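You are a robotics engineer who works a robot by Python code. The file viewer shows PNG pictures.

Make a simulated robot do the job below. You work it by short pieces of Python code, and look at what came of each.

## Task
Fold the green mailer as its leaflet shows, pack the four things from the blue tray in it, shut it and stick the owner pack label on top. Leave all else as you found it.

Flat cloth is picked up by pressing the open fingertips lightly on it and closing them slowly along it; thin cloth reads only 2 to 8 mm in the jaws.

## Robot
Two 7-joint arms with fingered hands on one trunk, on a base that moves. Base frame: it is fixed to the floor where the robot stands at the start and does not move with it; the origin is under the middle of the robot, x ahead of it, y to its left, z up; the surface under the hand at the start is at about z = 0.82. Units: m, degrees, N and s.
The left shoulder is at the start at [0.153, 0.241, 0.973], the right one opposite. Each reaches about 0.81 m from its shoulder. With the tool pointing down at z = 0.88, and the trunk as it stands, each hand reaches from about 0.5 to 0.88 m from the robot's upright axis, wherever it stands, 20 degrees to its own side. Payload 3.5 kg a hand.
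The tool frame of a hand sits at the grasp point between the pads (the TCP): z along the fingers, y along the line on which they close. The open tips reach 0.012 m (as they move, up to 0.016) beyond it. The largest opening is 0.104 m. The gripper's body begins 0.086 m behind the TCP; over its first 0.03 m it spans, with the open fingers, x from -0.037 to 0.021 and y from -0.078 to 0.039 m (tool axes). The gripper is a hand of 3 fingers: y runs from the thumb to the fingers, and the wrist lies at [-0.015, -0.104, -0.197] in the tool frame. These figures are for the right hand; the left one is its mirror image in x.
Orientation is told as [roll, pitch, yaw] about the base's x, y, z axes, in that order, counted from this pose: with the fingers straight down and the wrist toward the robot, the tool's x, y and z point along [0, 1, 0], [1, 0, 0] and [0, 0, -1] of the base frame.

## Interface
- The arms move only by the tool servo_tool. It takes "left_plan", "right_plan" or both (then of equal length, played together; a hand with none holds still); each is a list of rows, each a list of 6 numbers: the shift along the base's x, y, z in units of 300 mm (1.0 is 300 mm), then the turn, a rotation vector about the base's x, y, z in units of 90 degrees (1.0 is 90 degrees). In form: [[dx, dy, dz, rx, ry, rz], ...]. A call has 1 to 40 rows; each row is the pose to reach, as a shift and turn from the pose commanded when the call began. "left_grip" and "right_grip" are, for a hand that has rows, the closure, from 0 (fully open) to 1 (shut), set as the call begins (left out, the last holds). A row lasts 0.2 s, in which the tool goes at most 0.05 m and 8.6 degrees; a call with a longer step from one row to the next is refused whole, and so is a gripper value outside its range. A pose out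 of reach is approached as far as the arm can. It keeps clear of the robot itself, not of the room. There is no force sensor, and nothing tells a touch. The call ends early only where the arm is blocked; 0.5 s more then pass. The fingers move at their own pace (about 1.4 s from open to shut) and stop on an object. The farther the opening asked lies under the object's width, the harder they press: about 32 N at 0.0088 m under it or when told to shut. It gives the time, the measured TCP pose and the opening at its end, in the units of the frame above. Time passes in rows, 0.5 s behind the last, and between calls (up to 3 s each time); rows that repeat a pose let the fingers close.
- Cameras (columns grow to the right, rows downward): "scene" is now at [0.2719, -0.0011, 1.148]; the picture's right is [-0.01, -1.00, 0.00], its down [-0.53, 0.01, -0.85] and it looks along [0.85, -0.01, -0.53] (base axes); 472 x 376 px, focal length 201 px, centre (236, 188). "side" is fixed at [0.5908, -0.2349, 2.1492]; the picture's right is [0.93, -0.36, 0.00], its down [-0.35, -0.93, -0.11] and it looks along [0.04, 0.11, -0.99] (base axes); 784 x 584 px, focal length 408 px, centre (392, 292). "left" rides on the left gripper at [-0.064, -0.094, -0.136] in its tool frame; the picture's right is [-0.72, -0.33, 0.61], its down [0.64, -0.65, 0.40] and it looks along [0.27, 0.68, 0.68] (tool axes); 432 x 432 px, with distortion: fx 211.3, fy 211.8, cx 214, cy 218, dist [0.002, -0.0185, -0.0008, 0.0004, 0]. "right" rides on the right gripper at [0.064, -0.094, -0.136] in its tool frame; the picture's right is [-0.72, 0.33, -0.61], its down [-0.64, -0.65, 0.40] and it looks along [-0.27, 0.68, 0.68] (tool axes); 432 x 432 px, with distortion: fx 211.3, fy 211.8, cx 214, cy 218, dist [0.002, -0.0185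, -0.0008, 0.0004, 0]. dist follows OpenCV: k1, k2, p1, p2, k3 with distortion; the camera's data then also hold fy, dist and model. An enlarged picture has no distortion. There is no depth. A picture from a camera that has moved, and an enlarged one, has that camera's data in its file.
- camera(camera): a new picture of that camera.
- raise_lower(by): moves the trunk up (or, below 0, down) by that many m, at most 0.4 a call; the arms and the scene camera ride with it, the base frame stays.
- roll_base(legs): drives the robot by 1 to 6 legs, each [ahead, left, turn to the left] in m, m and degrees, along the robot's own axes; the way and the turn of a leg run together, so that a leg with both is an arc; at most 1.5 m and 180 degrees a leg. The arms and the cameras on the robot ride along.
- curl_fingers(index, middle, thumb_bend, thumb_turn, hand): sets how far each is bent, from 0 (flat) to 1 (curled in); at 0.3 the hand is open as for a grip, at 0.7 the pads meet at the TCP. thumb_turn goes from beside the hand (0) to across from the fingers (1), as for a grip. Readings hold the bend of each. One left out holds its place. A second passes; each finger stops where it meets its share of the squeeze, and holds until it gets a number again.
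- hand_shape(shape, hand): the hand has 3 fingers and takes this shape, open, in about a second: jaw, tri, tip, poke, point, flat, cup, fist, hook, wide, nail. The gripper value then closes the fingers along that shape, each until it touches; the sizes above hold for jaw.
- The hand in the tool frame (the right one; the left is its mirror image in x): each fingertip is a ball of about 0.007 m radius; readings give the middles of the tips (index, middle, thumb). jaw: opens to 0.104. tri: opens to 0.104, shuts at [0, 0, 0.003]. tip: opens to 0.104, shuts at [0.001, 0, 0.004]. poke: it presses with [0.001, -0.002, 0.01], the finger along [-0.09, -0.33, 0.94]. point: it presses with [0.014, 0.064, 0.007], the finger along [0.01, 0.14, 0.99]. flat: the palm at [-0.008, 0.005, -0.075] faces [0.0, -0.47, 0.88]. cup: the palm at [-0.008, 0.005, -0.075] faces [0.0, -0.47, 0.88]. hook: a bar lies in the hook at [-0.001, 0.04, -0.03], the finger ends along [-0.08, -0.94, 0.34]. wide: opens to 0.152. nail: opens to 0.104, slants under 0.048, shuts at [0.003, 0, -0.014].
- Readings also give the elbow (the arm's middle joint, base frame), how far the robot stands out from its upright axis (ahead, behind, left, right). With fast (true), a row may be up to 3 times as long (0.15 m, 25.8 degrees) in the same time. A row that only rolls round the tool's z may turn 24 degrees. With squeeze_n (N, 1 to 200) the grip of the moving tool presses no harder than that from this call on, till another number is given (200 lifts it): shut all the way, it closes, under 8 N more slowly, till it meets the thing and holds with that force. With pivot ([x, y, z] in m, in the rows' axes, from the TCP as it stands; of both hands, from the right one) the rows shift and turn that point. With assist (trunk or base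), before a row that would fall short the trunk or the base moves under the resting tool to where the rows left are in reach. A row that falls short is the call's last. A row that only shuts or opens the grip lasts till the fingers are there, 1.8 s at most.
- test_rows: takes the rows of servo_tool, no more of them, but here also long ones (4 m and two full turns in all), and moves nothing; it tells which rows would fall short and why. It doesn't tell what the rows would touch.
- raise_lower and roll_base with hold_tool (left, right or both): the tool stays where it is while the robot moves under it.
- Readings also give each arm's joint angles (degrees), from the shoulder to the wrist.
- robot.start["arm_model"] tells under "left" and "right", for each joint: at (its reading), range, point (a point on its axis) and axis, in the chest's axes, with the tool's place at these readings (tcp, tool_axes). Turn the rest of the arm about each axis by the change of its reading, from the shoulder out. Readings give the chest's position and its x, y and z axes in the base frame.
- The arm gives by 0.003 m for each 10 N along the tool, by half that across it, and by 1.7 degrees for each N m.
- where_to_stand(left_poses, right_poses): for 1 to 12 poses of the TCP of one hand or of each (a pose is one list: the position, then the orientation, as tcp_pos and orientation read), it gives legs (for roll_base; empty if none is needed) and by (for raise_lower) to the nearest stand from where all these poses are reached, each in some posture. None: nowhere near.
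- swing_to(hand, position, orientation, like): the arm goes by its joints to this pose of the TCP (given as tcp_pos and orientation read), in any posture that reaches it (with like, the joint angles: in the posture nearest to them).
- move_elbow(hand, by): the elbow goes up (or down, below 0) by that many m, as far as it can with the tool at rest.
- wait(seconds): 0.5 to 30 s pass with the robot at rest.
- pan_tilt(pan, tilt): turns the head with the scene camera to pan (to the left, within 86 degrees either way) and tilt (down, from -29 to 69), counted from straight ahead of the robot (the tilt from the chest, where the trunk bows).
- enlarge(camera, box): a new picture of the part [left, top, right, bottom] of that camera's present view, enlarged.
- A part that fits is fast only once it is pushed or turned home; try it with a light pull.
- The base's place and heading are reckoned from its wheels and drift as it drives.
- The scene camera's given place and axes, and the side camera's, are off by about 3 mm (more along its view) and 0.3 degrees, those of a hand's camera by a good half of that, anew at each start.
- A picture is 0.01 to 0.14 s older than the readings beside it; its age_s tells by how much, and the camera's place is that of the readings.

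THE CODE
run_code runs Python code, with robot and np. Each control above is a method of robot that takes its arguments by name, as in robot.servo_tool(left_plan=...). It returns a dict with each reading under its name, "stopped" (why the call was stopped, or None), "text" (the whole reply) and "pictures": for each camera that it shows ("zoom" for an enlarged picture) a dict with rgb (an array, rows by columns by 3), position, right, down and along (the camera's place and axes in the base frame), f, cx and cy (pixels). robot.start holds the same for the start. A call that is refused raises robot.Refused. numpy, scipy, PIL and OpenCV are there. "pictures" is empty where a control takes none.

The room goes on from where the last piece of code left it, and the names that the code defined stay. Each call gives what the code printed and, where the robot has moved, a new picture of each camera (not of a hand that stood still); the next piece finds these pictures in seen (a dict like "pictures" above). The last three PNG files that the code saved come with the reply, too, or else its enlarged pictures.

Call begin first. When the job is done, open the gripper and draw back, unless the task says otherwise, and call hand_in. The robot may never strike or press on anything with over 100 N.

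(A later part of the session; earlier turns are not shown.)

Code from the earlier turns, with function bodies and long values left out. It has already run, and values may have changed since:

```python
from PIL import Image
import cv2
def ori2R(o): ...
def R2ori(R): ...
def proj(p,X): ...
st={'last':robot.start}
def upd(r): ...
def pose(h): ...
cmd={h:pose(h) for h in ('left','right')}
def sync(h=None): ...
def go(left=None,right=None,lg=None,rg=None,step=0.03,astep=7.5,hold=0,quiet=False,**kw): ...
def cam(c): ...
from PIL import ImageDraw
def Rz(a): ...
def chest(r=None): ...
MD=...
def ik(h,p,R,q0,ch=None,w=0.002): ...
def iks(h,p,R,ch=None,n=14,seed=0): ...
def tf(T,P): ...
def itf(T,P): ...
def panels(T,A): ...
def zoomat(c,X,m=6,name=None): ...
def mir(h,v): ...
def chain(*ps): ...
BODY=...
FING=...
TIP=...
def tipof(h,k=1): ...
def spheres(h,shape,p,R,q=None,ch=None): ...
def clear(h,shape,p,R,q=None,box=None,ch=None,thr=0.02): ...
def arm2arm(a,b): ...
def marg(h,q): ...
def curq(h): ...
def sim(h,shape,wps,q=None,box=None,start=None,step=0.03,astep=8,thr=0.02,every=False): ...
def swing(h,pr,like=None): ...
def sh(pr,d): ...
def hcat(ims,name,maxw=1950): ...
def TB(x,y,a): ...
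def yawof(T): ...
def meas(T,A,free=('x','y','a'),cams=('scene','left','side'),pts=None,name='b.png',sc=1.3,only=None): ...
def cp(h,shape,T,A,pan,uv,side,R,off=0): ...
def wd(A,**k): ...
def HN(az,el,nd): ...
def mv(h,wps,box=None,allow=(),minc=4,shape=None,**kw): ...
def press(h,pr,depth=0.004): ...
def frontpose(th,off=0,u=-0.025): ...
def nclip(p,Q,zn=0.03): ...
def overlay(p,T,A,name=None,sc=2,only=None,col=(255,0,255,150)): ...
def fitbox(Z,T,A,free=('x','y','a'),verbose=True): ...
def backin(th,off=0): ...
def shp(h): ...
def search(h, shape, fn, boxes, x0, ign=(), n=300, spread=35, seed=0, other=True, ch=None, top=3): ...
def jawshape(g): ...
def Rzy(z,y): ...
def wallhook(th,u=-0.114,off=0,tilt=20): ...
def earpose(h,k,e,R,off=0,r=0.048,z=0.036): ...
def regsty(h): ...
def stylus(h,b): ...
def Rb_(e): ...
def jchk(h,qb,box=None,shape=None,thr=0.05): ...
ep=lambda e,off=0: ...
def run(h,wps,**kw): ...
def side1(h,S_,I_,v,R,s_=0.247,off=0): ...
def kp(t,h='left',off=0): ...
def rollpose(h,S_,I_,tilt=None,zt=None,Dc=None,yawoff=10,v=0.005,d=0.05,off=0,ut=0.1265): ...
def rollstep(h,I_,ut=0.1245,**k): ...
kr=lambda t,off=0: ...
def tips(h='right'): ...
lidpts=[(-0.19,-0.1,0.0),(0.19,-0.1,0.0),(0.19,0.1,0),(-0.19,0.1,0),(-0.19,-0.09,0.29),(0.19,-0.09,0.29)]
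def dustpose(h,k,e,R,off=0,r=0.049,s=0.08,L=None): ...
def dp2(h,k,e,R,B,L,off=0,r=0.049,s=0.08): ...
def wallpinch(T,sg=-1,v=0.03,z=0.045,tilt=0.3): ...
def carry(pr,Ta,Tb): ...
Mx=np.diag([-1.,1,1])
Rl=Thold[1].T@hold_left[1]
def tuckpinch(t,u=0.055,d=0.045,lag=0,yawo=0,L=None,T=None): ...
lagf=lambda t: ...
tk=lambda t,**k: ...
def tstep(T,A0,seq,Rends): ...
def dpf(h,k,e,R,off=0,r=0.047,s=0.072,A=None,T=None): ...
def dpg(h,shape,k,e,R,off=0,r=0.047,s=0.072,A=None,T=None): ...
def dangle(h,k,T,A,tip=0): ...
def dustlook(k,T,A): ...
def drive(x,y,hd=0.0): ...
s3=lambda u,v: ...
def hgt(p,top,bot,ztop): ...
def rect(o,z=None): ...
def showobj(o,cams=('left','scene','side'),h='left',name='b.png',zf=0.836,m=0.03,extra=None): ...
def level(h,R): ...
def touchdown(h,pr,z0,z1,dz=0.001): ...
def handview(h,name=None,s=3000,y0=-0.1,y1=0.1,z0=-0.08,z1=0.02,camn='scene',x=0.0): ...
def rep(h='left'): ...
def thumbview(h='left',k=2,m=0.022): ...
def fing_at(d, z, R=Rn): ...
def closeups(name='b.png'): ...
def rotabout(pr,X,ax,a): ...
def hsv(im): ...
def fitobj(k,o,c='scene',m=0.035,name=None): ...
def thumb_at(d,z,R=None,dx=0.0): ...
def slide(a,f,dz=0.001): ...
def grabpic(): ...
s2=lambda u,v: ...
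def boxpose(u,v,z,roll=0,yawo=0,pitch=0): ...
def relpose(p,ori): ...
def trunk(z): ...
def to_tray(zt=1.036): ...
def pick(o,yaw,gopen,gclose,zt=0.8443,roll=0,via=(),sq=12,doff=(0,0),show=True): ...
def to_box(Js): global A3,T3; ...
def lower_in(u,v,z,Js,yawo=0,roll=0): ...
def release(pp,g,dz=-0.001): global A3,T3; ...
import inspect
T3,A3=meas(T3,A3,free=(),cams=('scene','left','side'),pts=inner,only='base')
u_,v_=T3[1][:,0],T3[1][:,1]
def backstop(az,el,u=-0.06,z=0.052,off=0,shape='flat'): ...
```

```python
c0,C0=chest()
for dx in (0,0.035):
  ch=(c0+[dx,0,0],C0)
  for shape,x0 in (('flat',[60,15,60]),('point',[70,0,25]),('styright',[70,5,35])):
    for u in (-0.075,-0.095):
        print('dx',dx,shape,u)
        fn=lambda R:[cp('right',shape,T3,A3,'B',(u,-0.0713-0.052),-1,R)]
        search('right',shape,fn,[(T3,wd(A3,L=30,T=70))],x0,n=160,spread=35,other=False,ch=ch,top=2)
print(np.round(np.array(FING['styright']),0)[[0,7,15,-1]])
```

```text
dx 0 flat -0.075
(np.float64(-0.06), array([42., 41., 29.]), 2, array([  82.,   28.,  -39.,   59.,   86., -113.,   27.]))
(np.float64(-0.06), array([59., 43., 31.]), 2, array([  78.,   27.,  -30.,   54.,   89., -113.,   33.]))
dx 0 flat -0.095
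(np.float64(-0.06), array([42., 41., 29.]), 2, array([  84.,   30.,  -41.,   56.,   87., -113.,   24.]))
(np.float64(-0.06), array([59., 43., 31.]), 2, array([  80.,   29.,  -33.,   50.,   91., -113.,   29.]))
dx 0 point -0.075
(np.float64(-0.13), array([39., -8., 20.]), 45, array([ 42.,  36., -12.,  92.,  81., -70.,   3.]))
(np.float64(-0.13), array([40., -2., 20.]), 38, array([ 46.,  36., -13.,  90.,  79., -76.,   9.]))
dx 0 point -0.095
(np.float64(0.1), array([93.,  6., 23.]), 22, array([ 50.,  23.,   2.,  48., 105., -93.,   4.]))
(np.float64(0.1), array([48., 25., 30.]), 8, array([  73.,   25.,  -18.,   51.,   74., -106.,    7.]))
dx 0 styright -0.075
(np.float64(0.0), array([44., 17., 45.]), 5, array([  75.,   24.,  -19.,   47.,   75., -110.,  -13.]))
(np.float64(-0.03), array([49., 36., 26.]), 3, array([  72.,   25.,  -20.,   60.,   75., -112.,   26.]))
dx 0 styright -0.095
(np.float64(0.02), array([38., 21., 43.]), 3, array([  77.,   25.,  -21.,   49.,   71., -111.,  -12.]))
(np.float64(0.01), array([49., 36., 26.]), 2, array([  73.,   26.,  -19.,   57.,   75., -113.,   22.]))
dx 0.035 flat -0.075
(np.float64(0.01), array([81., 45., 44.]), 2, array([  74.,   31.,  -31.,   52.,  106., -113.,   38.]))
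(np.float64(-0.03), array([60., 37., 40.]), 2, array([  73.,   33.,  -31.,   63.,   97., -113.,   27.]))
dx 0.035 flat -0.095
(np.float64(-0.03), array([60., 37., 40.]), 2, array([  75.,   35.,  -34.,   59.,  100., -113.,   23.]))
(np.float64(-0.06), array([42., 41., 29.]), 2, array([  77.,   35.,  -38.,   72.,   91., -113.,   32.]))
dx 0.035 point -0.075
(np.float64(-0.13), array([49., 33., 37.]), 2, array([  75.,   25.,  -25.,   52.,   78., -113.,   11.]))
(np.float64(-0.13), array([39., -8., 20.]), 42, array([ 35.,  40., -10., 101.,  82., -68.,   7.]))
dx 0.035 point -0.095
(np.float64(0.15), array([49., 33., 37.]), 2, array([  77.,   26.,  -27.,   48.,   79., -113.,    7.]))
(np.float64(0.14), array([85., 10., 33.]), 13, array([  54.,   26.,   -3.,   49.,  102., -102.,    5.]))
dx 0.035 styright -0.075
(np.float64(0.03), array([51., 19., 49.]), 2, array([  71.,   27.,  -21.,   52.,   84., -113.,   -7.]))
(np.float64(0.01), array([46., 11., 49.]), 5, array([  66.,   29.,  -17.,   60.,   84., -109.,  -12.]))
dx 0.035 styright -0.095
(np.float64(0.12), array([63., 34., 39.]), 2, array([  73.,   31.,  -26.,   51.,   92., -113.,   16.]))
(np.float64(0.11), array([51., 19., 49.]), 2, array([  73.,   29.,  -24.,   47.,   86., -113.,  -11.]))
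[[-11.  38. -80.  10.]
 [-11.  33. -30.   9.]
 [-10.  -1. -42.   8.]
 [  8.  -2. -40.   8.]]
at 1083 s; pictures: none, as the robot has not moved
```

```python
Rb=ori2R([88,6,25])
def bstop(T,off=0,u=-0.094,z=0.052): return cp('right','point',T,A3,'B',(u,-0.0713-z),-1,Rb,off)
pb=bstop(T3); print(pb[0],clear('right','point',*pb,box=(T3,A3),thr=0.03))
pre=sh(bstop(T3,0.02),-u_*0.10+[0,0,0.02])
qb,e=ik('right',*pre,np.array([50,23,2,48,105,-93,4.])); print(qb.round(0),e)
jchk('right',qb,box=(T3,A3),shape='point')
sim('right','point',[bstop(T3,0.015),pb],q=qb,start=pre,box=(T3,A3))
G=0.28; JC=jawshape(G); TH=np.array(FING[JC][-1][:3])/1000; print(TH)
def AL(th,t,A=None): A=A or A3; return wd(A,L=180-A['B']-th,T=t)
def thumbpose(th,t,d,R,u=-0.06,off=0,T=None,A=None):
    Tk=panels(T3 if T is None else T,AL(th,t,A))['T'][0]; X=tf(Tk,[u,-0.282-d,-(0.009+off)]); return (X-R@mir('left',TH),R)
SEQ=[(97.5,55,.050),(90,58,.049),(80,63,.047),(70,69,.045),(60,75,.043),(50,81,.040),(40,88,.038),(33,94,.036),(28,96,.035),(24,96,.034),(20,95,.033)]
for o_ in ([0,-9,7],[-10,-9,-5]):
    R=ori2R(o_); q=curq('left'); print(o_)
    for th,t,d in SEQ:
        pr=thumbpose(th,t,d,R); q,e=ik('left',*pr,q); c=clear('left',JC,*pr,q=q,box=(T3,AL(th,t)),thr=0.02)
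        print(th,t,pr[0].round(3),q.round(0),round(e,2),c,arm2arm(spheres('left',JC,*pr,q),spheres('right','point',*pb,qb)))
```

```text
[ 0.5141 -0.5149  0.8786] {'board': 26, 'base': 27, 'B': 0, 'L': 14, 'EBm': 3, 'Sm': 2, 'Rm': 7, 'Im': 8, 'Dm': 17}
[  74.   31.   -2.   11.   96. -102.  -12.] 2.4252612456012645
joint path {'table': -1} 224
right rows 5 ikerr 1.47 margin 9 q_end [ 53.  23.   1.  46. 102. -95.   2.] {'B': 0, 'EBm': 3, 'Sm': 2, 'L': 14, 'Rm': 7, 'Im': 8, 'Dm': 17}
[ 0.     -0.0447  0.0023]
[0, -9, 7]
97.5 55 [ 0.59  -0.452  1.092] [123. -21. -90.  41.  65. -78.  71.] 2.76 {'T': 1} 185
90 58 [ 0.566 -0.455  1.087] [124. -21. -90.  45.  65. -81.  74.] 2.08 {'T': 1} 180
80 63 [ 0.537 -0.459  1.073] [124. -21. -90.  51.  65. -85.  79.] 1.32 {'T': 1} 171
70 69 [ 0.512 -0.462  1.054] [123. -21. -90.  57.  64. -88.  84.] 0.79 {'T': 1} 160
60 75 [ 0.491 -0.464  1.032] [121. -21. -90.  62.  62. -91.  89.] 0.48 {'T': 0} 139
50 81 [ 0.476 -0.466  1.008] [117. -21. -90.  66.  59. -93.  93.] 0.35 {'T': 1} 118
40 88 [ 0.466 -0.467  0.981] [113. -21. -90.  70.  55. -95.  95.] 0.31 {'L': 20, 'T': 0} 97
33 94 [ 0.463 -0.468  0.963] [109. -21. -90.  71.  51. -96.  96.] 0.3 {'L': 13, 'T': 0} 84
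28 96 [ 0.461 -0.468  0.951] [107. -21. -90.  71.  49. -96.  97.] 0.3 {'L': 8, 'T': 0} 76
24 96 [ 0.459 -0.468  0.941] [105. -21. -90.  72.  47. -96.  97.] 0.31 {'F': 20, 'L': 4, 'T': 0} 71
20 95 [ 0.457 -0.469  0.933] [103. -21. -90.  72.  45. -97.  97.] 0.32 {'F': 11, 'L': 0, 'T': 1} 67
[-10, -9, -5]
97.5 55 [ 0.59  -0.461  1.092] [123. -21. -89.  35.  74. -67.  59.] 0.07 {'T': 1} 185
90 58 [ 0.567 -0.464  1.086] [123. -17. -90.  47.  72. -69.  67.] 0.0 {'T': 0} 180
80 63 [ 0.537 -0.467  1.073] [124. -14. -91.  59.  70. -71.  76.] 0.0 {'T': 1} 171
70 69 [ 0.512 -0.47   1.054] [123. -12. -92.  68.  68. -73.  84.] 0.0 {'T': 1} 155
60 75 [ 0.491 -0.473  1.032] [122. -11. -94.  75.  65. -74.  90.] 0.0 {'T': 0} 134
50 81 [ 0.476 -0.475  1.008] [121. -11. -95.  79.  63. -74.  95.] 0.0 {'T': 0} 112
40 88 [ 0.466 -0.476  0.981] [119. -11. -97.  82.  60. -74. 100.] 0.0 {'L': 19, 'T': 0} 90
33 94 [ 0.463 -0.477  0.963] [117. -12. -99.  83.  58. -73. 102.] 0.0 {'L': 12, 'T': 0} 75
28 96 [ 0.461 -0.477  0.951] [ 116.  -12. -100.   84.   57.  -73.  103.] 0.0 {'L': 7, 'T': 0, 'Dm': 19} 67
24 96 [ 0.459 -0.477  0.941] [ 116.  -12. -101.   84.   56.  -73.  104.] 0.0 {'F': 20, 'L': 2, 'T': 0, 'Dm': 16} 61
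20 95 [ 0.457 -0.477  0.933] [ 115.  -12. -102.   85.   55.  -73.  105.] 0.0 {'F': 11, 'L': -2, 'T': 1, 'Dm': 15} 56
at 1083 s; pictures: none, as the robot has not moved
```

```python
bx,by,_=st['last']['robot x, y, heading']
def chat(x,y,hd=0):
    c0,C0=chest(); bx,by,h_=st['last']['robot x, y, heading']; Rr=Rz(hd-h_); return (np.array([x,y,0])+Rr@(c0-np.array([bx,by,0])),Rr@C0)
for (x,y,hd) in ((-0.065,-0.325,0),(-0.04,-0.31,0)):
    ch=chat(x,y,hd); print('base',x,y,hd)
    for Ro in ([88,6,25],[80,10,25],[70,15,27]):
        Rb=ori2R(Ro); pb=bstop(T3); q,e=ik('right',*pb,np.array([50,23,2,48,105,-93,4.]),ch); pre=sh(bstop(T3,0.012),-u_*0.055); q2,e2=ik('right',*pre,q,ch)
        print(Ro,q.round(0),round(e,2),q2.round(0),round(e2,2),clear('right','point',*pb,q=q,box=(T3,A3),ch=ch,thr=0.02))
    for o_ in ([-5,-9,0],[-10,-9,-5],[-5,-9,-12]):
        R=ori2R(o_); q=curq('left'); out=[]
        for th,t,d in (SEQ[0],SEQ[3],SEQ[6],SEQ[-1]):
            pr=thumbpose(th,t,d,R); q,e=ik('left',*pr,q,ch); out.append((marg('left',q),round(float(e),2)))
        print(o_,out,q.round(0),clear('left',JC,*pr,q=q,box=(T3,AL(th,t)),ch=ch,thr=0.02))
```

```text
base -0.065 -0.325 0
[88, 6, 25] [ 52.  20.  -2.  49. 101. -90.   4.] 0.0 [ 72.  23.  -5.  12.  98. -99. -14.] 0.21 {'B': 0, 'L': 14, 'EBm': 3, 'Sm': 2, 'Rm': 7, 'Im': 8, 'Dm': 17}
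[80, 10, 25] [ 53.  23.  -5.  55.  96. -90.   9.] 0.0 [ 67.  25.  -7.  29.  95. -97.  -4.] 0.0 {'B': 0, 'L': 13, 'EBm': 4, 'Sm': 1, 'Rm': 2, 'Im': 8, 'Dm': 15}
[70, 15, 27] [ 60.  25. -10.  55.  90. -94.  11.] 0.0 [ 72.  26. -13.  30.  89. -98.  -3.] 0.0 {'B': 0, 'L': 11, 'EBm': 2, 'Sm': -1, 'Rm': -1, 'Im': 6, 'Dm': 12}
[-5, -9, 0] [(4, 0.01), (13, 0.0), (14, 0.0), (13, 0.0)] [110.  -9. -97.  87.  52. -84. 102.] {'F': 11, 'L': -1, 'T': 1}
[-10, -9, -5] [(10, 0.0), (18, 0.0), (19, 0.0), (18, 0.0)] [108.  -4. -95.  92.  48. -79. 101.] {'F': 11, 'L': -2, 'T': 1, 'Dm': 15}
[-5, -9, -12] [(7, 0.01), (16, 0.0), (17, 0.0), (17, 0.0)] [108.  -6. -95.  89.  49. -77.  92.] {'F': 11, 'L': -2, 'T': 1, 'Dm': 5}
base -0.04 -0.31 0
[88, 6, 25] [ 46.  23.   1.  58. 103. -91.   7.] 0.0 [ 59.  26.  -1.  34. 102. -99.  -4.] 0.0 {'B': 0, 'L': 14, 'EBm': 3, 'Sm': 2, 'Rm': 7, 'Im': 8, 'Dm': 17}
[80, 10, 25] [ 48.  25.  -2.  63.  98. -91.  12.] 0.0 [ 58.  28.  -3.  43.  98. -97.   2.] 0.0 {'B': 0, 'L': 13, 'EBm': 4, 'Sm': 1, 'Rm': 2, 'Im': 8, 'Dm': 15}
[70, 15, 27] [ 54.  28.  -8.  64.  92. -95.  14.] 0.0 [  64.   30.   -9.   44.   92. -100.    3.] 0.0 {'B': 0, 'L': 11, 'EBm': 2, 'Sm': -1, 'Rm': -1, 'Im': 6, 'Dm': 12}
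[-5, -9, 0] [(5, 0.0), (11, 0.0), (11, 0.0), (10, 0.0)] [111. -12. -97.  88.  53. -87. 106.] {'F': 11, 'L': -1, 'T': 1}
[-10, -9, -5] [(10, 0.0), (16, 0.0), (16, 0.0), (15, 0.0)] [109.  -7. -96.  93.  48. -81. 105.] {'F': 11, 'L': -2, 'T': 1, 'Dm': 15}
[-5, -9, -12] [(8, 0.0), (14, 0.0), (14, 0.0), (14, 0.0)] [109.  -9. -95.  91.  50. -79.  96.] {'F': 11, 'L': -2, 'T': 1, 'Dm': 5}
at 1083 s; pictures: none, as the robot has not moved
```

```python
drive(-0.05,-0.32)
upd(robot.hand_shape(shape='point',hand='right')); sync()
Rb=ori2R([88,6,25])
for P in ([0.36,-0.68,0.95],[0.30,-0.66,0.95],[0.42,-0.66,0.96]):
    mid=(np.array(P),ori2R([70,0,10])); qb,e=ik('right',*mid,np.array([30,30,0,80,100,-70,4.])); print(P,qb.round(0),round(e,2)); jchk('right',qb,box=(T3,A3),shape='point',thr=0.15)
```

```text
base [-0.0509, -0.3216, -0.0] stands out [0.518, 0.24, 0.369, 0.51]
[0.36, -0.68, 0.95] [  9.  43.  35. 100. 114. -90.  16.] 0.0
joint path {'table': 89, 'board': 150, 'base': 148, 'Sm': 135, 'F': 137, 'EFm': 138, 'Rm': 135, 'Im': 142} 235
[0.3, -0.66, 0.95] [ -1.  35.  47. 113. 115. -93.  20.] 0.0
joint path {'table': 75, 'board': 135, 'base': 133, 'F': 123, 'EFm': 123, 'Sm': 123, 'Im': 131, 'Rm': 125} 235
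[0.42, -0.66, 0.96] [ 21.  47.  21.  93. 112. -83.  17.] 0.0
joint path {'table': 73, 'board': 133, 'base': 136, 'EFm': 128, 'EBm': 132, 'Sm': 124, 'Im': 131, 'F': 139, 'Rm': 124, 'Dm': 140} 235
at 1086 s; pictures: scene, right, left, side
```

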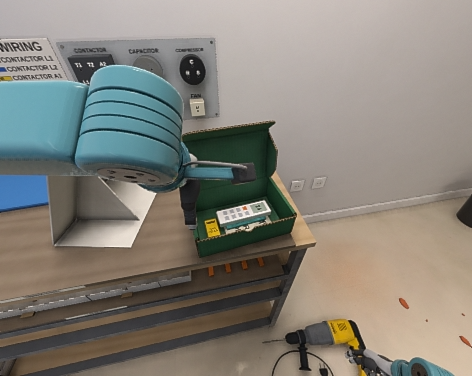

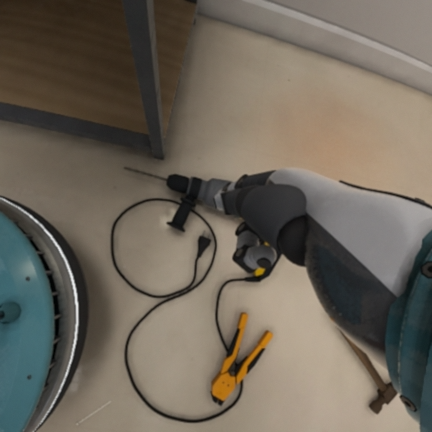

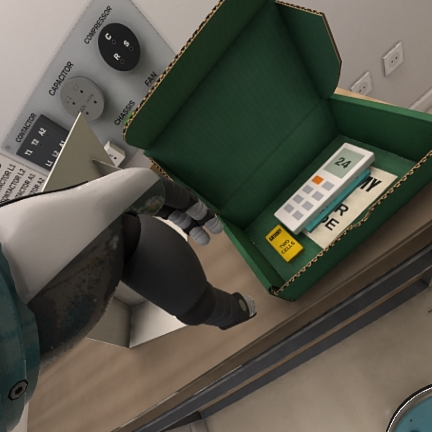

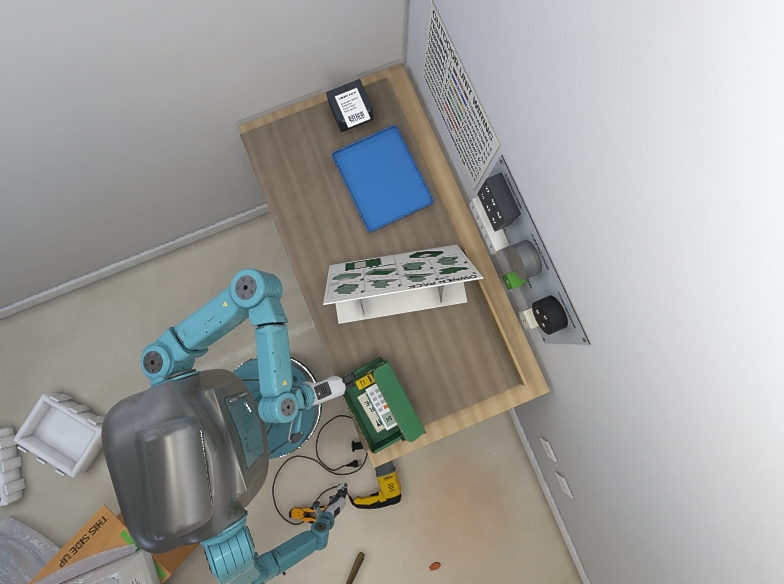

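```python
mid=(np.array([0.38,-0.68,0.95]),ori2R([70,0,10])); qb,e=ik('right',*mid,np.array([30,30,0,80,100,-70,4.]))
if jchk('right',qb,box=(T3,A3),shape='point',thr=0.15)>50: swing('right',mid,like=qb)
pre=sh(bstop(T3,0.012),-u_*0.06+[0,0,0.01])
mv('right',[pre],box=(T3,A3),shape='point',minc=15); rep('right')
T3,A3=meas(T3,A3,free=('x','y','a','L','T','F'),cams=('scene','left','right','side'),pts=lidpts,sc=1.0)
```

```text
joint path {'table': 88, 'board': 149, 'base': 148, 'Sm': 137, 'EFm': 140, 'F': 140, 'Rm': 137, 'Im': 143} 235
t=1088.4 stopped=None
 left [ 0.3964 -0.3024  0.9974] [ 0.1 -0.2  0.2] w=0.0600 q=[116.5  18.7 -84.3 121.5  70.  -99.9 100.2]
 right [ 0.3807 -0.6805  0.9503] [69.9 -0.1 10.1] w=0.0000 q=[ -3.3  64.2  22.8  95.8 135.6 -69.2   1.9]
right clear {} arms 227 reach True
right err [ 0.0025 -0.0012  0.0019] 0.2
w 0.0000 err [ 0.0025 -0.0012  0.0019] tips [[0.594, -0.5466, 0.8952], [0.5533, -0.6304, 0.8838], [0.5753, -0.585, 0.9051]] [0.29, 1.0, 0.98, 0.88]
fit {'x': 0.476, 'y': -0.4058, 'a': 96.9, 'L': -8.0, 'T': 57.7, 'F': 89.2} cost 0.0550
at 1090 s; pictures: scene, right, side, b.png
```

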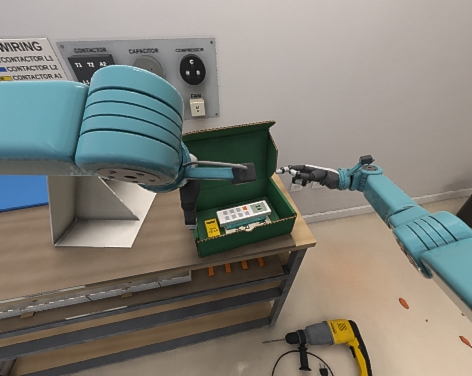

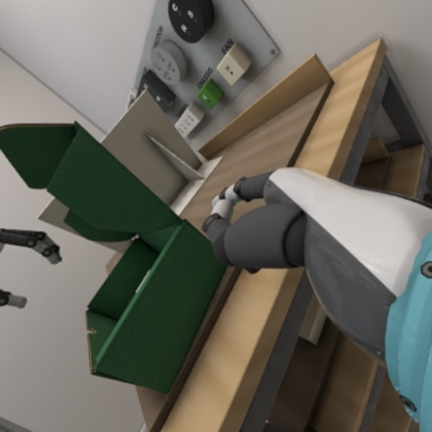

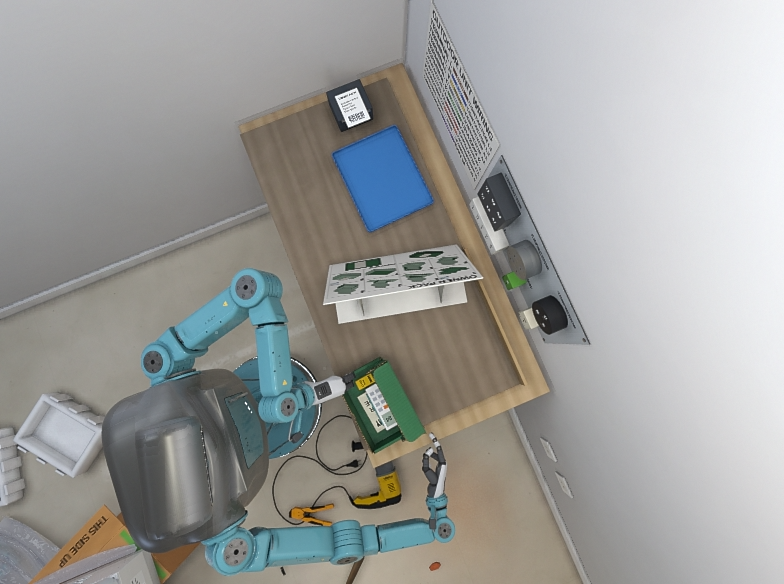

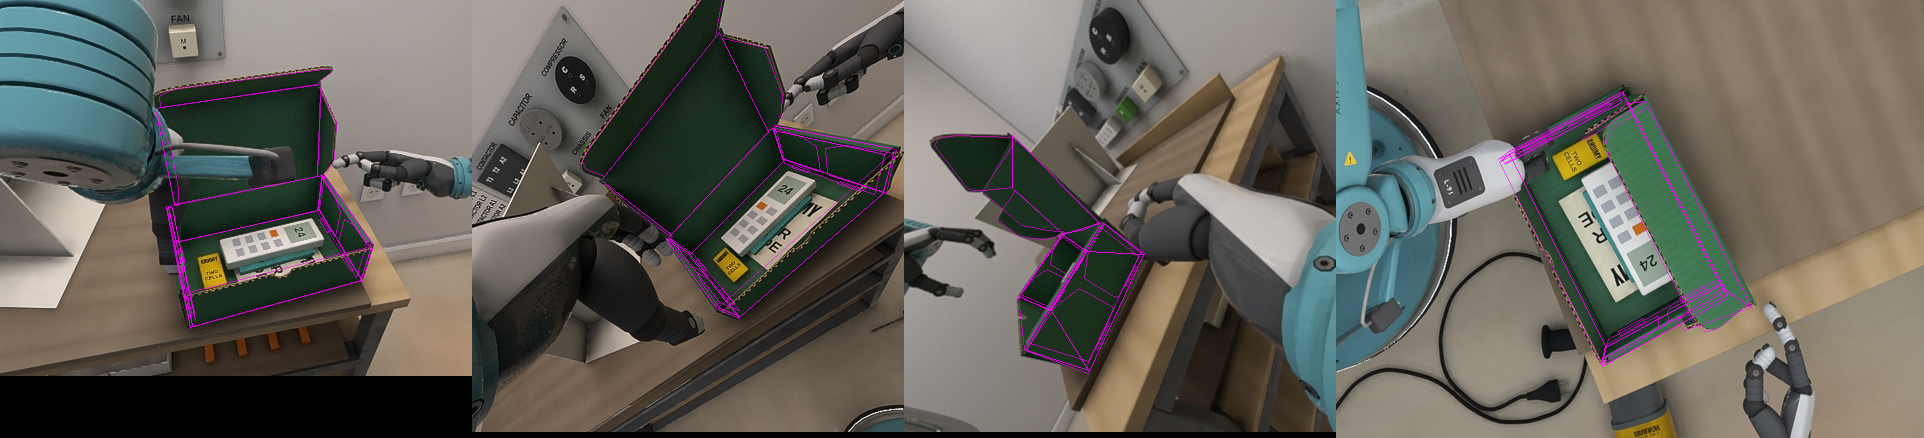

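```python
def prof(p,T,u,v0,v1,z0,z1,s=4000,A=None,keys=(),grid=0.01):
    vs=np.arange(v1,v0,-1/s); zs=np.arange(z1,z0,-1/s); Vv,Zz=np.meshgrid(vs,zs)
    P=tf(T,np.stack([np.full(Vv.size,u),Vv.ravel(),Zz.ravel()],1)); m=proj(p,P).reshape(Vv.shape+(2,)).astype(np.float32)
    im=cv2.remap(np.asarray(p['rgb']).astype(np.uint8),m[...,0],m[...,1],cv2.INTER_CUBIC)
    im=(255*(im/255.)**0.6).astype(np.uint8); im=Image.fromarray(im); d=ImageDraw.Draw(im,'RGBA')
    px=lambda v,z:((v1-v)*s,(z1-z)*s)
    for v in np.arange(np.ceil(v0/grid)*grid,v1,grid):
        for z in np.arange(np.ceil(z0/grid)*grid,z1,grid):
            x,y=px(v,z); d.ellipse([x-1,y-1,x+1,y+1],fill=(255,255,0,200))
        d.text((px(v,z1)[0]-8,2),'%d'%round(v*1000),fill=(255,0,0,255))
    for z in np.arange(np.ceil(z0/grid)*grid,z1,grid): d.text((2,px(v1,z)[1]-5),'%d'%round(z*1000),fill=(255,0,0,255))
    if A is not None:
        Pn=panels(T,A)
        for k in keys:
            Q=itf(T,tf(*Pn[k])); pts=[px(a[1],a[2]) for a in Q]; d.line(pts+[pts[0]],fill=(255,0,255,160))
    return im
A3=wd(A3,F=84)
p=zoomat('right',tf(T3,np.array([[-0.115,v,z] for v in (-0.09,0.10) for z in (-0.005,0.09)])))
a=prof(p,T3,-0.119,-0.10,0.10,-0.015,0.10,s=5000,A=A3,keys=('Sm','F','B','L'))
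p=zoomat('right',tf(T3,np.array([[-0.106,v,z] for v in (-0.11,-0.0) for z in (0.07,0.26)])))
b=prof(p,T3,-0.105,-0.12,0.02,0.06,0.27,s=3000,A=A3,keys=('T','L','Dm'))
hcat([a,b],'a.png')
```

```text
at 1090 s; pictures: a.png
```

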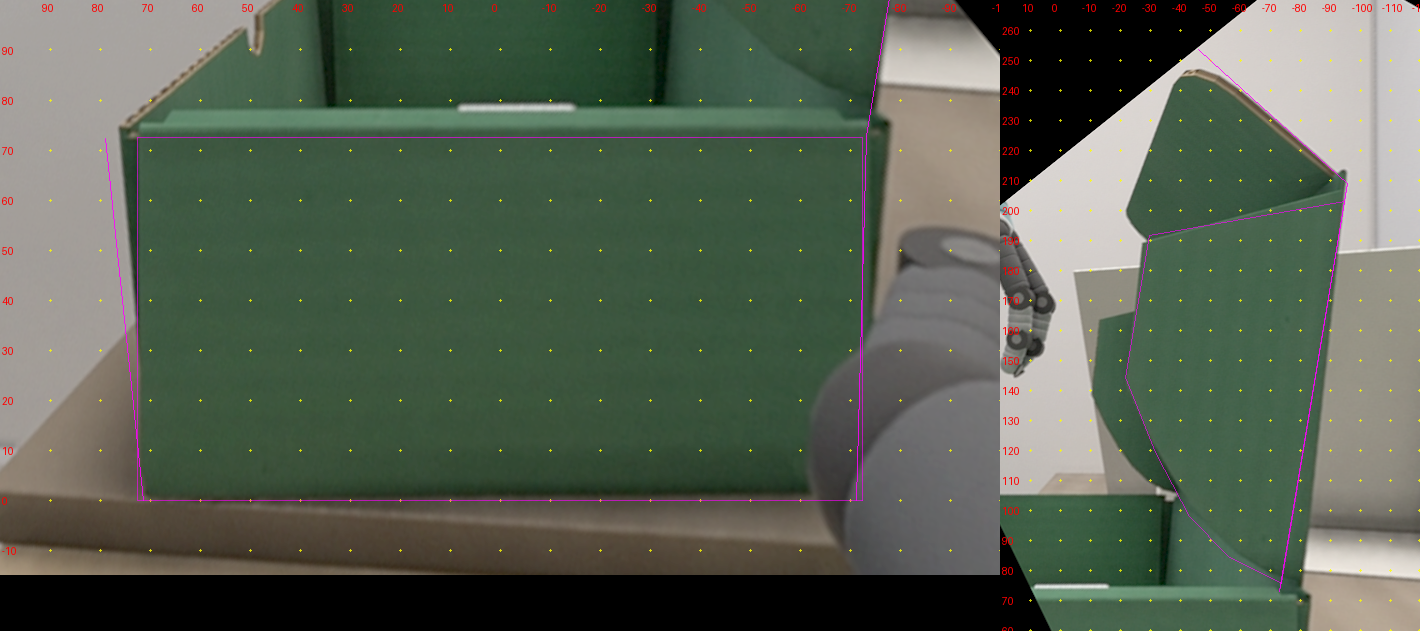

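```python
T3=TB(T3[0][0]+0.001,T3[0][1],yawof(T3)); A3=wd(A3,F=85.5,B=85.5,L=-3,T=58); u_,v_=T3[1][:,0],T3[1][:,1]
print(st['last']['right_fingertips'])
mv('right',[bstop(T3,0.007,u=-0.11),bstop(T3,0.005)],box=(T3,A3),shape='point',minc=2,step=0.015,hold=2); rep('right')
print(itf(T3,tipof('right',0)),itf(T3,tipof('right',2)))
t=tipof('right',0)
v1=zoomat('side',np.array([t+[a,b,0] for a in (-0.06,0.04) for b in (-0.05,0.04)]),m=0)
v2=zoomat('right',np.array([t+[a,0,b] for a in (-0.05,0.03) for b in (-0.04,0.04)]),m=0)
v3=zoomat('scene',np.array([t+[0,a,b] for a in (-0.07,0.03) for b in (-0.04,0.04)]),m=0)
hcat([Image.fromarray(np.asarray(v['rgb']).astype(np.uint8)) for v in (v1,v2,v3)],'a.png')
```

```text
[[0.0115, 0.0635, 0.0002], [-0.0092, -0.0072, -0.058], [0.017, 0.0295, -0.027]]
right clear {'B': 5, 'EBm': 5, 'Sm': 2, 'Im': 9, 'L': 16, 'Dm': 19, 'Rm': 8} arms 229 reach True
w 0.0000 err [ 0.0005 -0.0013 -0.0001] tips [[0.5778, -0.4888, 0.8825], [0.5368, -0.5725, 0.8712], [0.5589, -0.5271, 0.8924]] [0.29, 1.0, 0.98, 0.88]
[-0.0945 -0.0901  0.0495] [-0.1303 -0.0668  0.0594]
at 1092 s; pictures: scene, right, side, a.png
```

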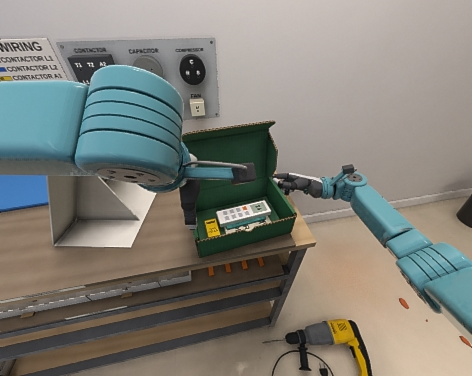

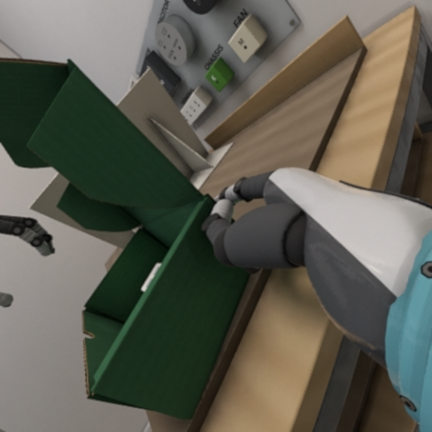

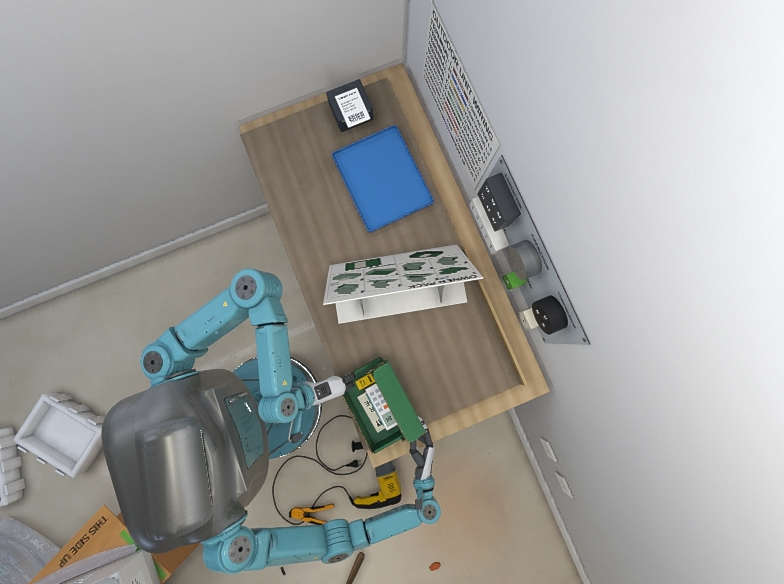

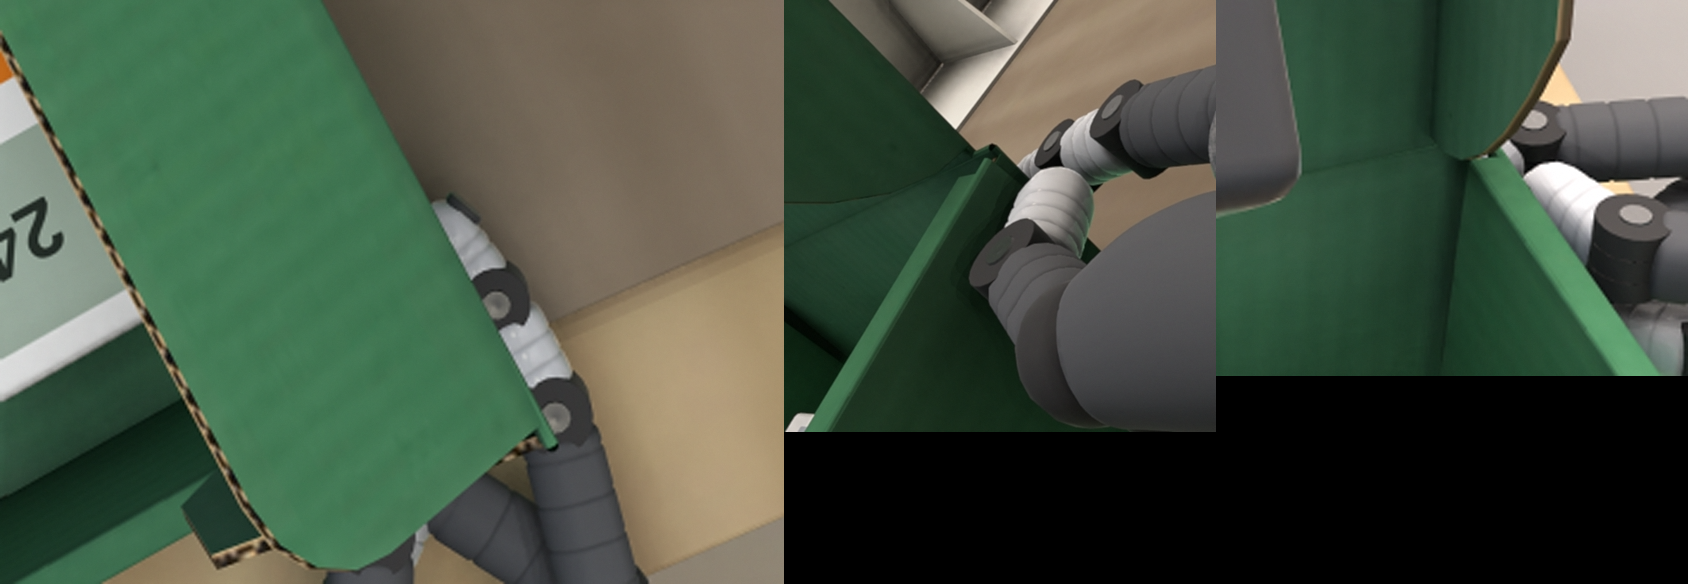

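```python
go(right=[sh(cmd['right'],v_*0.0045+[0,0,0.005])],step=0.004,hold=1,quiet=True); print(itf(T3,tipof('right',0)))
RC=ori2R([-8,-9,-3])
s0=thumbpose(97.5,58,0.048,RC,off=0.012)
mv('left',[(np.array([0.42,-0.33,1.07]),ori2R([0,-3,0])),(np.array([0.47,-0.39,1.14]),ori2R([-4,-6,-2])),sh(s0,[-0.02,0.01,0.035]),s0],box=(T3,A3),shape=JC,lg=G,squeeze_n=40,minc=8,hold=2); rep()
print(st['last']['left_fingertips'])
TH=mir('left',np.array(st['last']['left_fingertips'][2]))
Tk=panels(T3,A3)['T'][0]; print(itf(Tk,tipof('left',2)))
meas(T3,A3,free=(),cams=('scene','left','right','side'),pts=lidpts,sc=1.0,only=('T','L'));
```

```text
[-0.0937 -0.0868  0.0542]
left clear {'T': 13} arms 188 reach True
w 0.0735 err [ 0.0006 -0.0001  0.0002] tips [[0.643, -0.4674, 1.1028], [0.6447, -0.4505, 1.0999], [0.5557, -0.4573, 1.0885]] [0.42, 0.41, 0.42, 0.99]
[[-0.0059, 0.0441, 0.0036], [0.0113, 0.0445, 0.0042], [-0.0001, -0.0448, 0.003]]
[-0.0606 -0.3292 -0.021 ]
at 1096 s; pictures: scene, right, left, side, b.png
```

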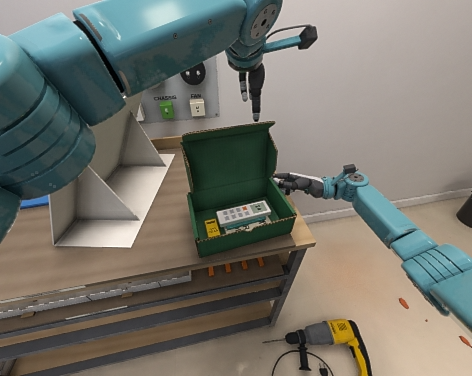

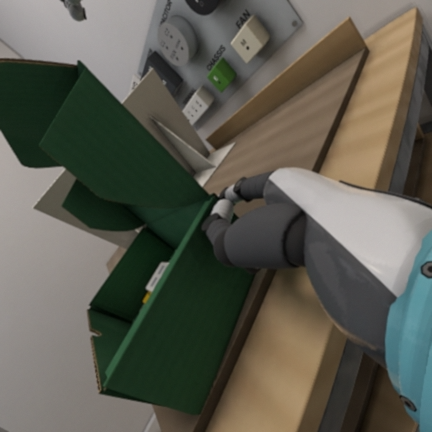

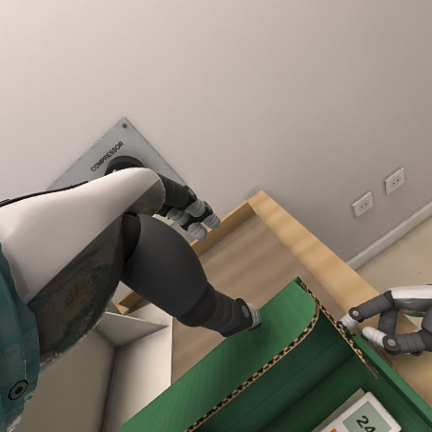

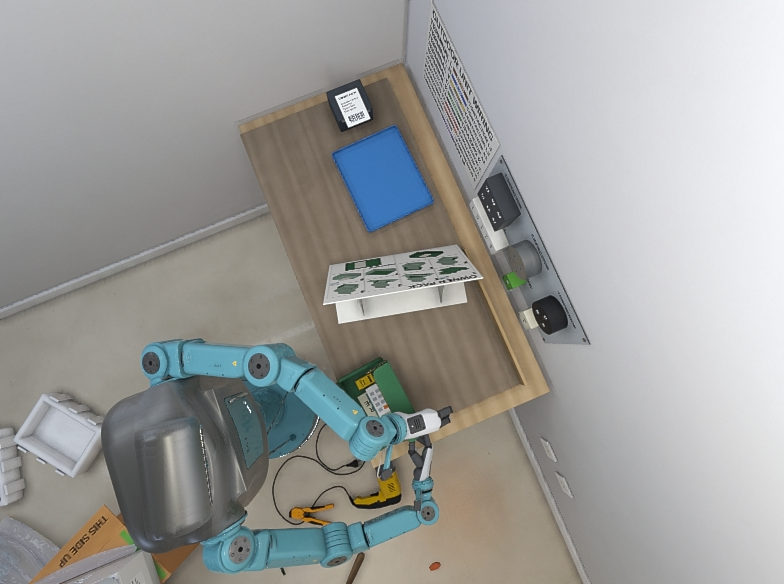

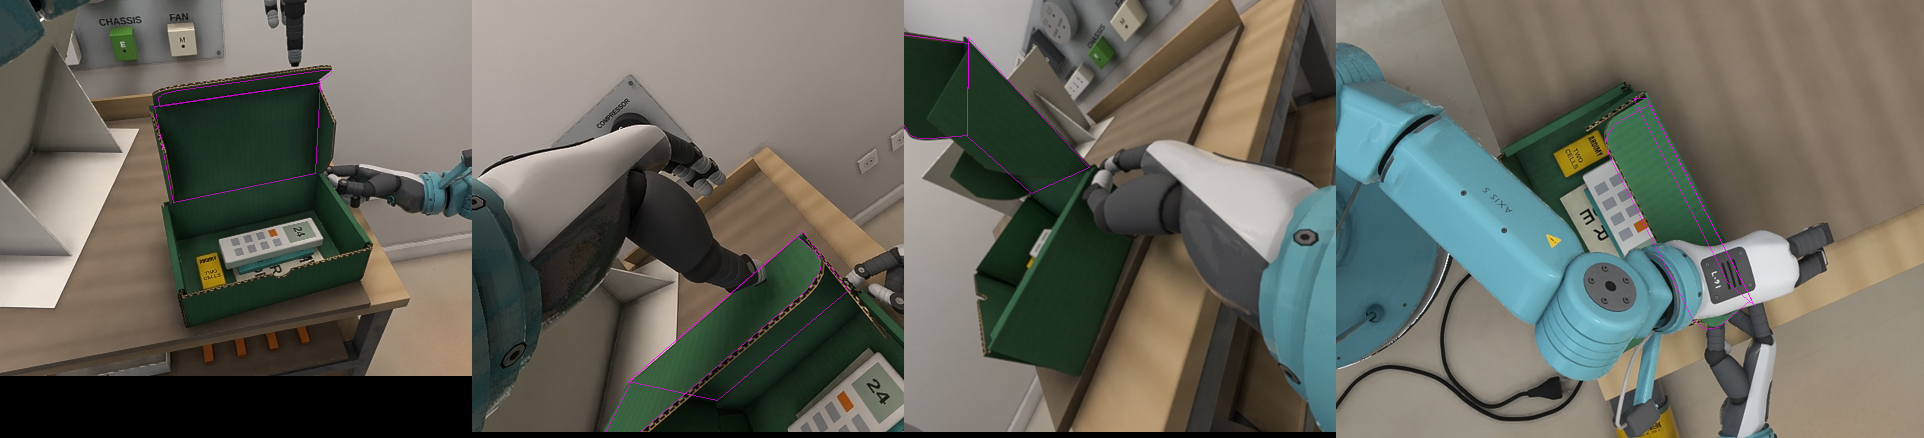

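```python
SEQ=[(97.5,58,.048),(90,61,.047),(80,65,.046),(72,69,.045),(65,73,.044)]
def look(th,t,name='b.png',free=('L','T')):
    T_,A_=meas(T3,AL(th,t),free=free,cams=('scene','left','right'),pts=[[u,v,z] for u in (-0.12,0.12) for v in (-0.08,0.09) for z in (0,0.0727+0.138*np.sin(np.radians(th))+0.01)],sc=1.35,only=('T','L','F','D'),name=name)
    Tk=panels(T_,A_)['T'][0]; c=itf(Tk,tipof('left',2)); print('theta %.1f T %.1f thumb d %.4f h %.4f u %.3f'%(180-A_['B']-A_['L'],A_['T'],-0.282-c[1],-c[2],c[0]),'stop',itf(T3,tipof('right',0))); return T_,A_
run('left',[thumbpose(th,t,d,RC) for th,t,d in SEQ],step=0.012,hold=1); rep()
look(65,73);
```

```text
left err [ 0.0002 -0.      0.0026] 0.2
w 0.0740 err [ 0.0002 -0.      0.0026] tips [[0.5458, -0.4788, 1.05], [0.5475, -0.4619, 1.0471], [0.4576, -0.469, 1.0364]] [0.42, 0.41, 0.41, 0.99]
fit {'L': 32.8, 'T': 67.7} cost 0.0364
theta 61.7 T 67.7 thumb d 0.0372 h 0.0133 u -0.060 stop [-0.093  -0.085   0.0545]
at 1099 s; pictures: scene, left, side, b.png
```

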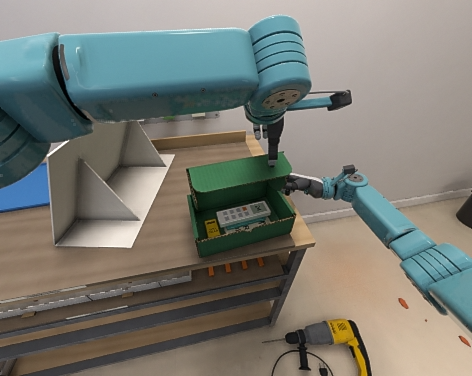

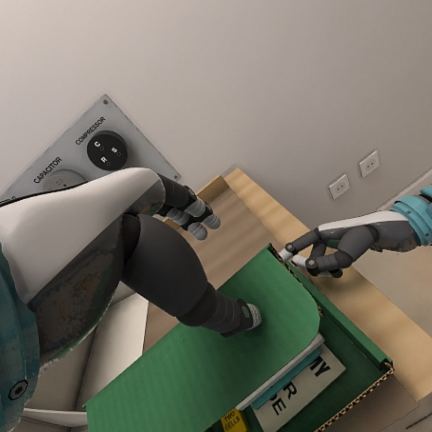

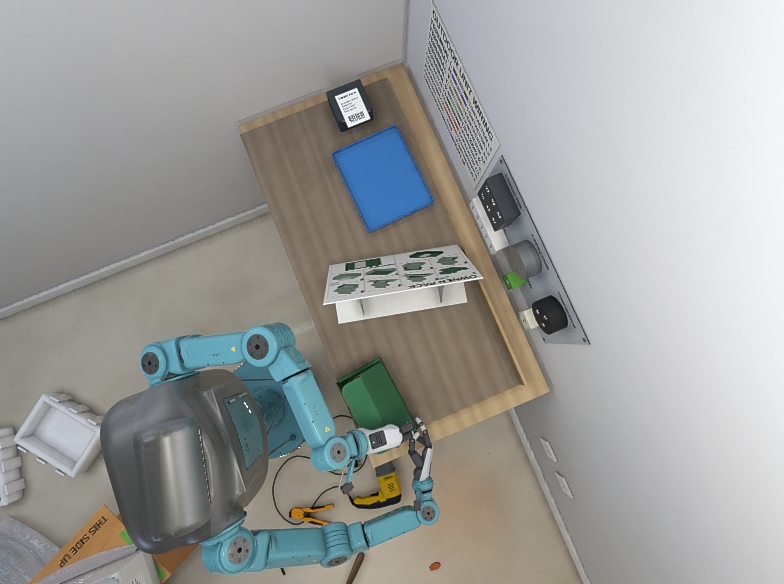

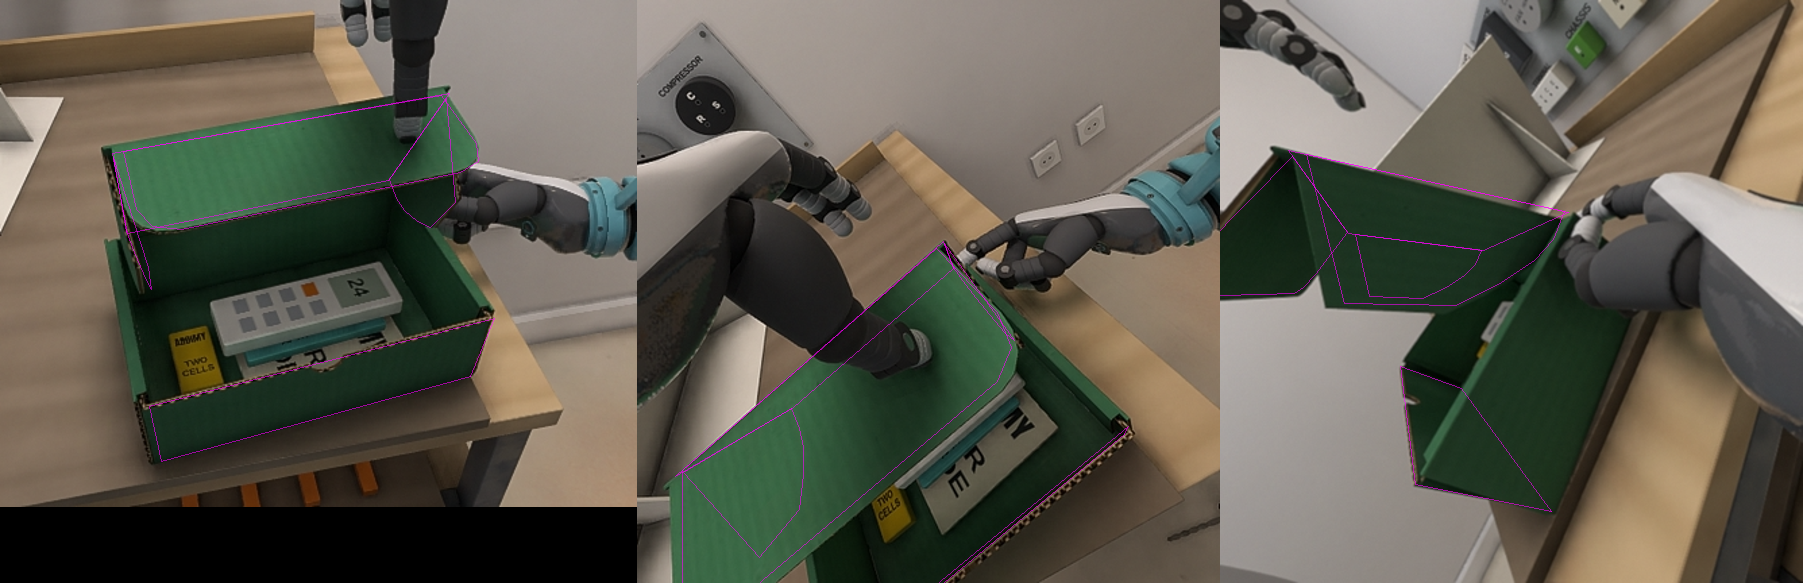

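```python
def profile(th,t,name='a.png',A=None,z1=None,u=-0.105,s=4000):
    A=AL(th,t,A); z1=z1 or 0.0727+0.138*np.sin(np.radians(th))+0.03
    p=cam('right'); st['pr']=p
    z=zoomat('right',tf(T3,np.array([[u,v,zz] for v in (-0.085,0.09) for zz in (0.04,z1)])),m=0)
    im=prof(z,T3,u,-0.10,0.11,0.03,z1,s=s,A=A,keys=('T','L','F','B')); d=ImageDraw.Draw(im)
    for k in range(3):
        c=itf(T3,tipof('left',k)); x,y=(0.11-c[1])*s,(z1-c[2])*s; r=0.007*s; d.ellipse([x-r,y-r,x+r,y+r],outline=(255,0,0))
    im.save(name); return im
profile(65,73);
```

```text
at 1099 s; pictures: a.png
```

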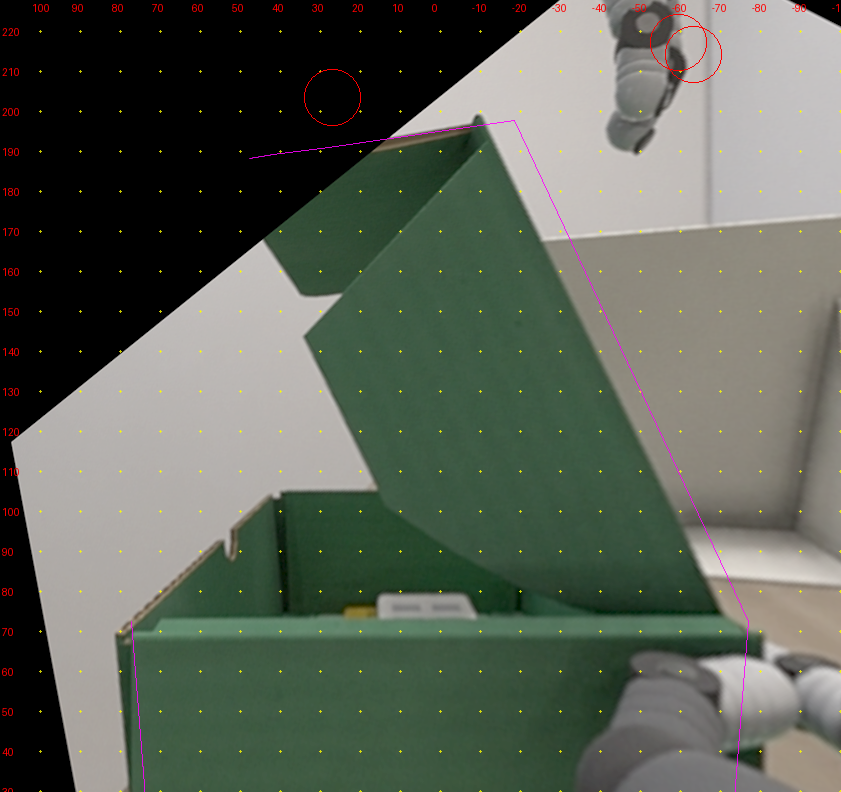

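```python
A3=wd(A3,B=90.5)
print(thumbpose(64,69,0.035,RC)[0],pose('left')[0],cmd['left'][0])
S1=[(56,70,.034),(48,70,.033),(40,70,.032),(32,70,.031),(24,70,.030)]
for th,t,d in S1[-1:]: print(clear('left',JC,*thumbpose(th,t,d,RC),box=(T3,AL(th,t))))
run('left',[thumbpose(th,t,d,RC) for th,t,d in S1],step=0.012,hold=1); rep()
profile(24,70,z1=0.17); look(24,70);
```

```text
[ 0.5027 -0.4702  1.0456] [ 0.5022 -0.4703  1.0459] [ 0.502  -0.4703  1.0433]
{'L': 13, 'T': 1}
w 0.0758 err [-0.0001  0.0003  0.0018] tips [[0.4893, -0.4854, 0.9623], [0.491, -0.4685, 0.9594], [0.3998, -0.4746, 0.9486]] [0.42, 0.41, 0.4, 0.99]
fit {'L': 65.0, 'T': 57.5} cost 0.0366
theta 24.5 T 57.5 thumb d 0.0329 h 0.0043 u -0.059 stop [-0.0931 -0.0848  0.0548]
at 1101 s; pictures: scene, left, side, a.png, b.png
```

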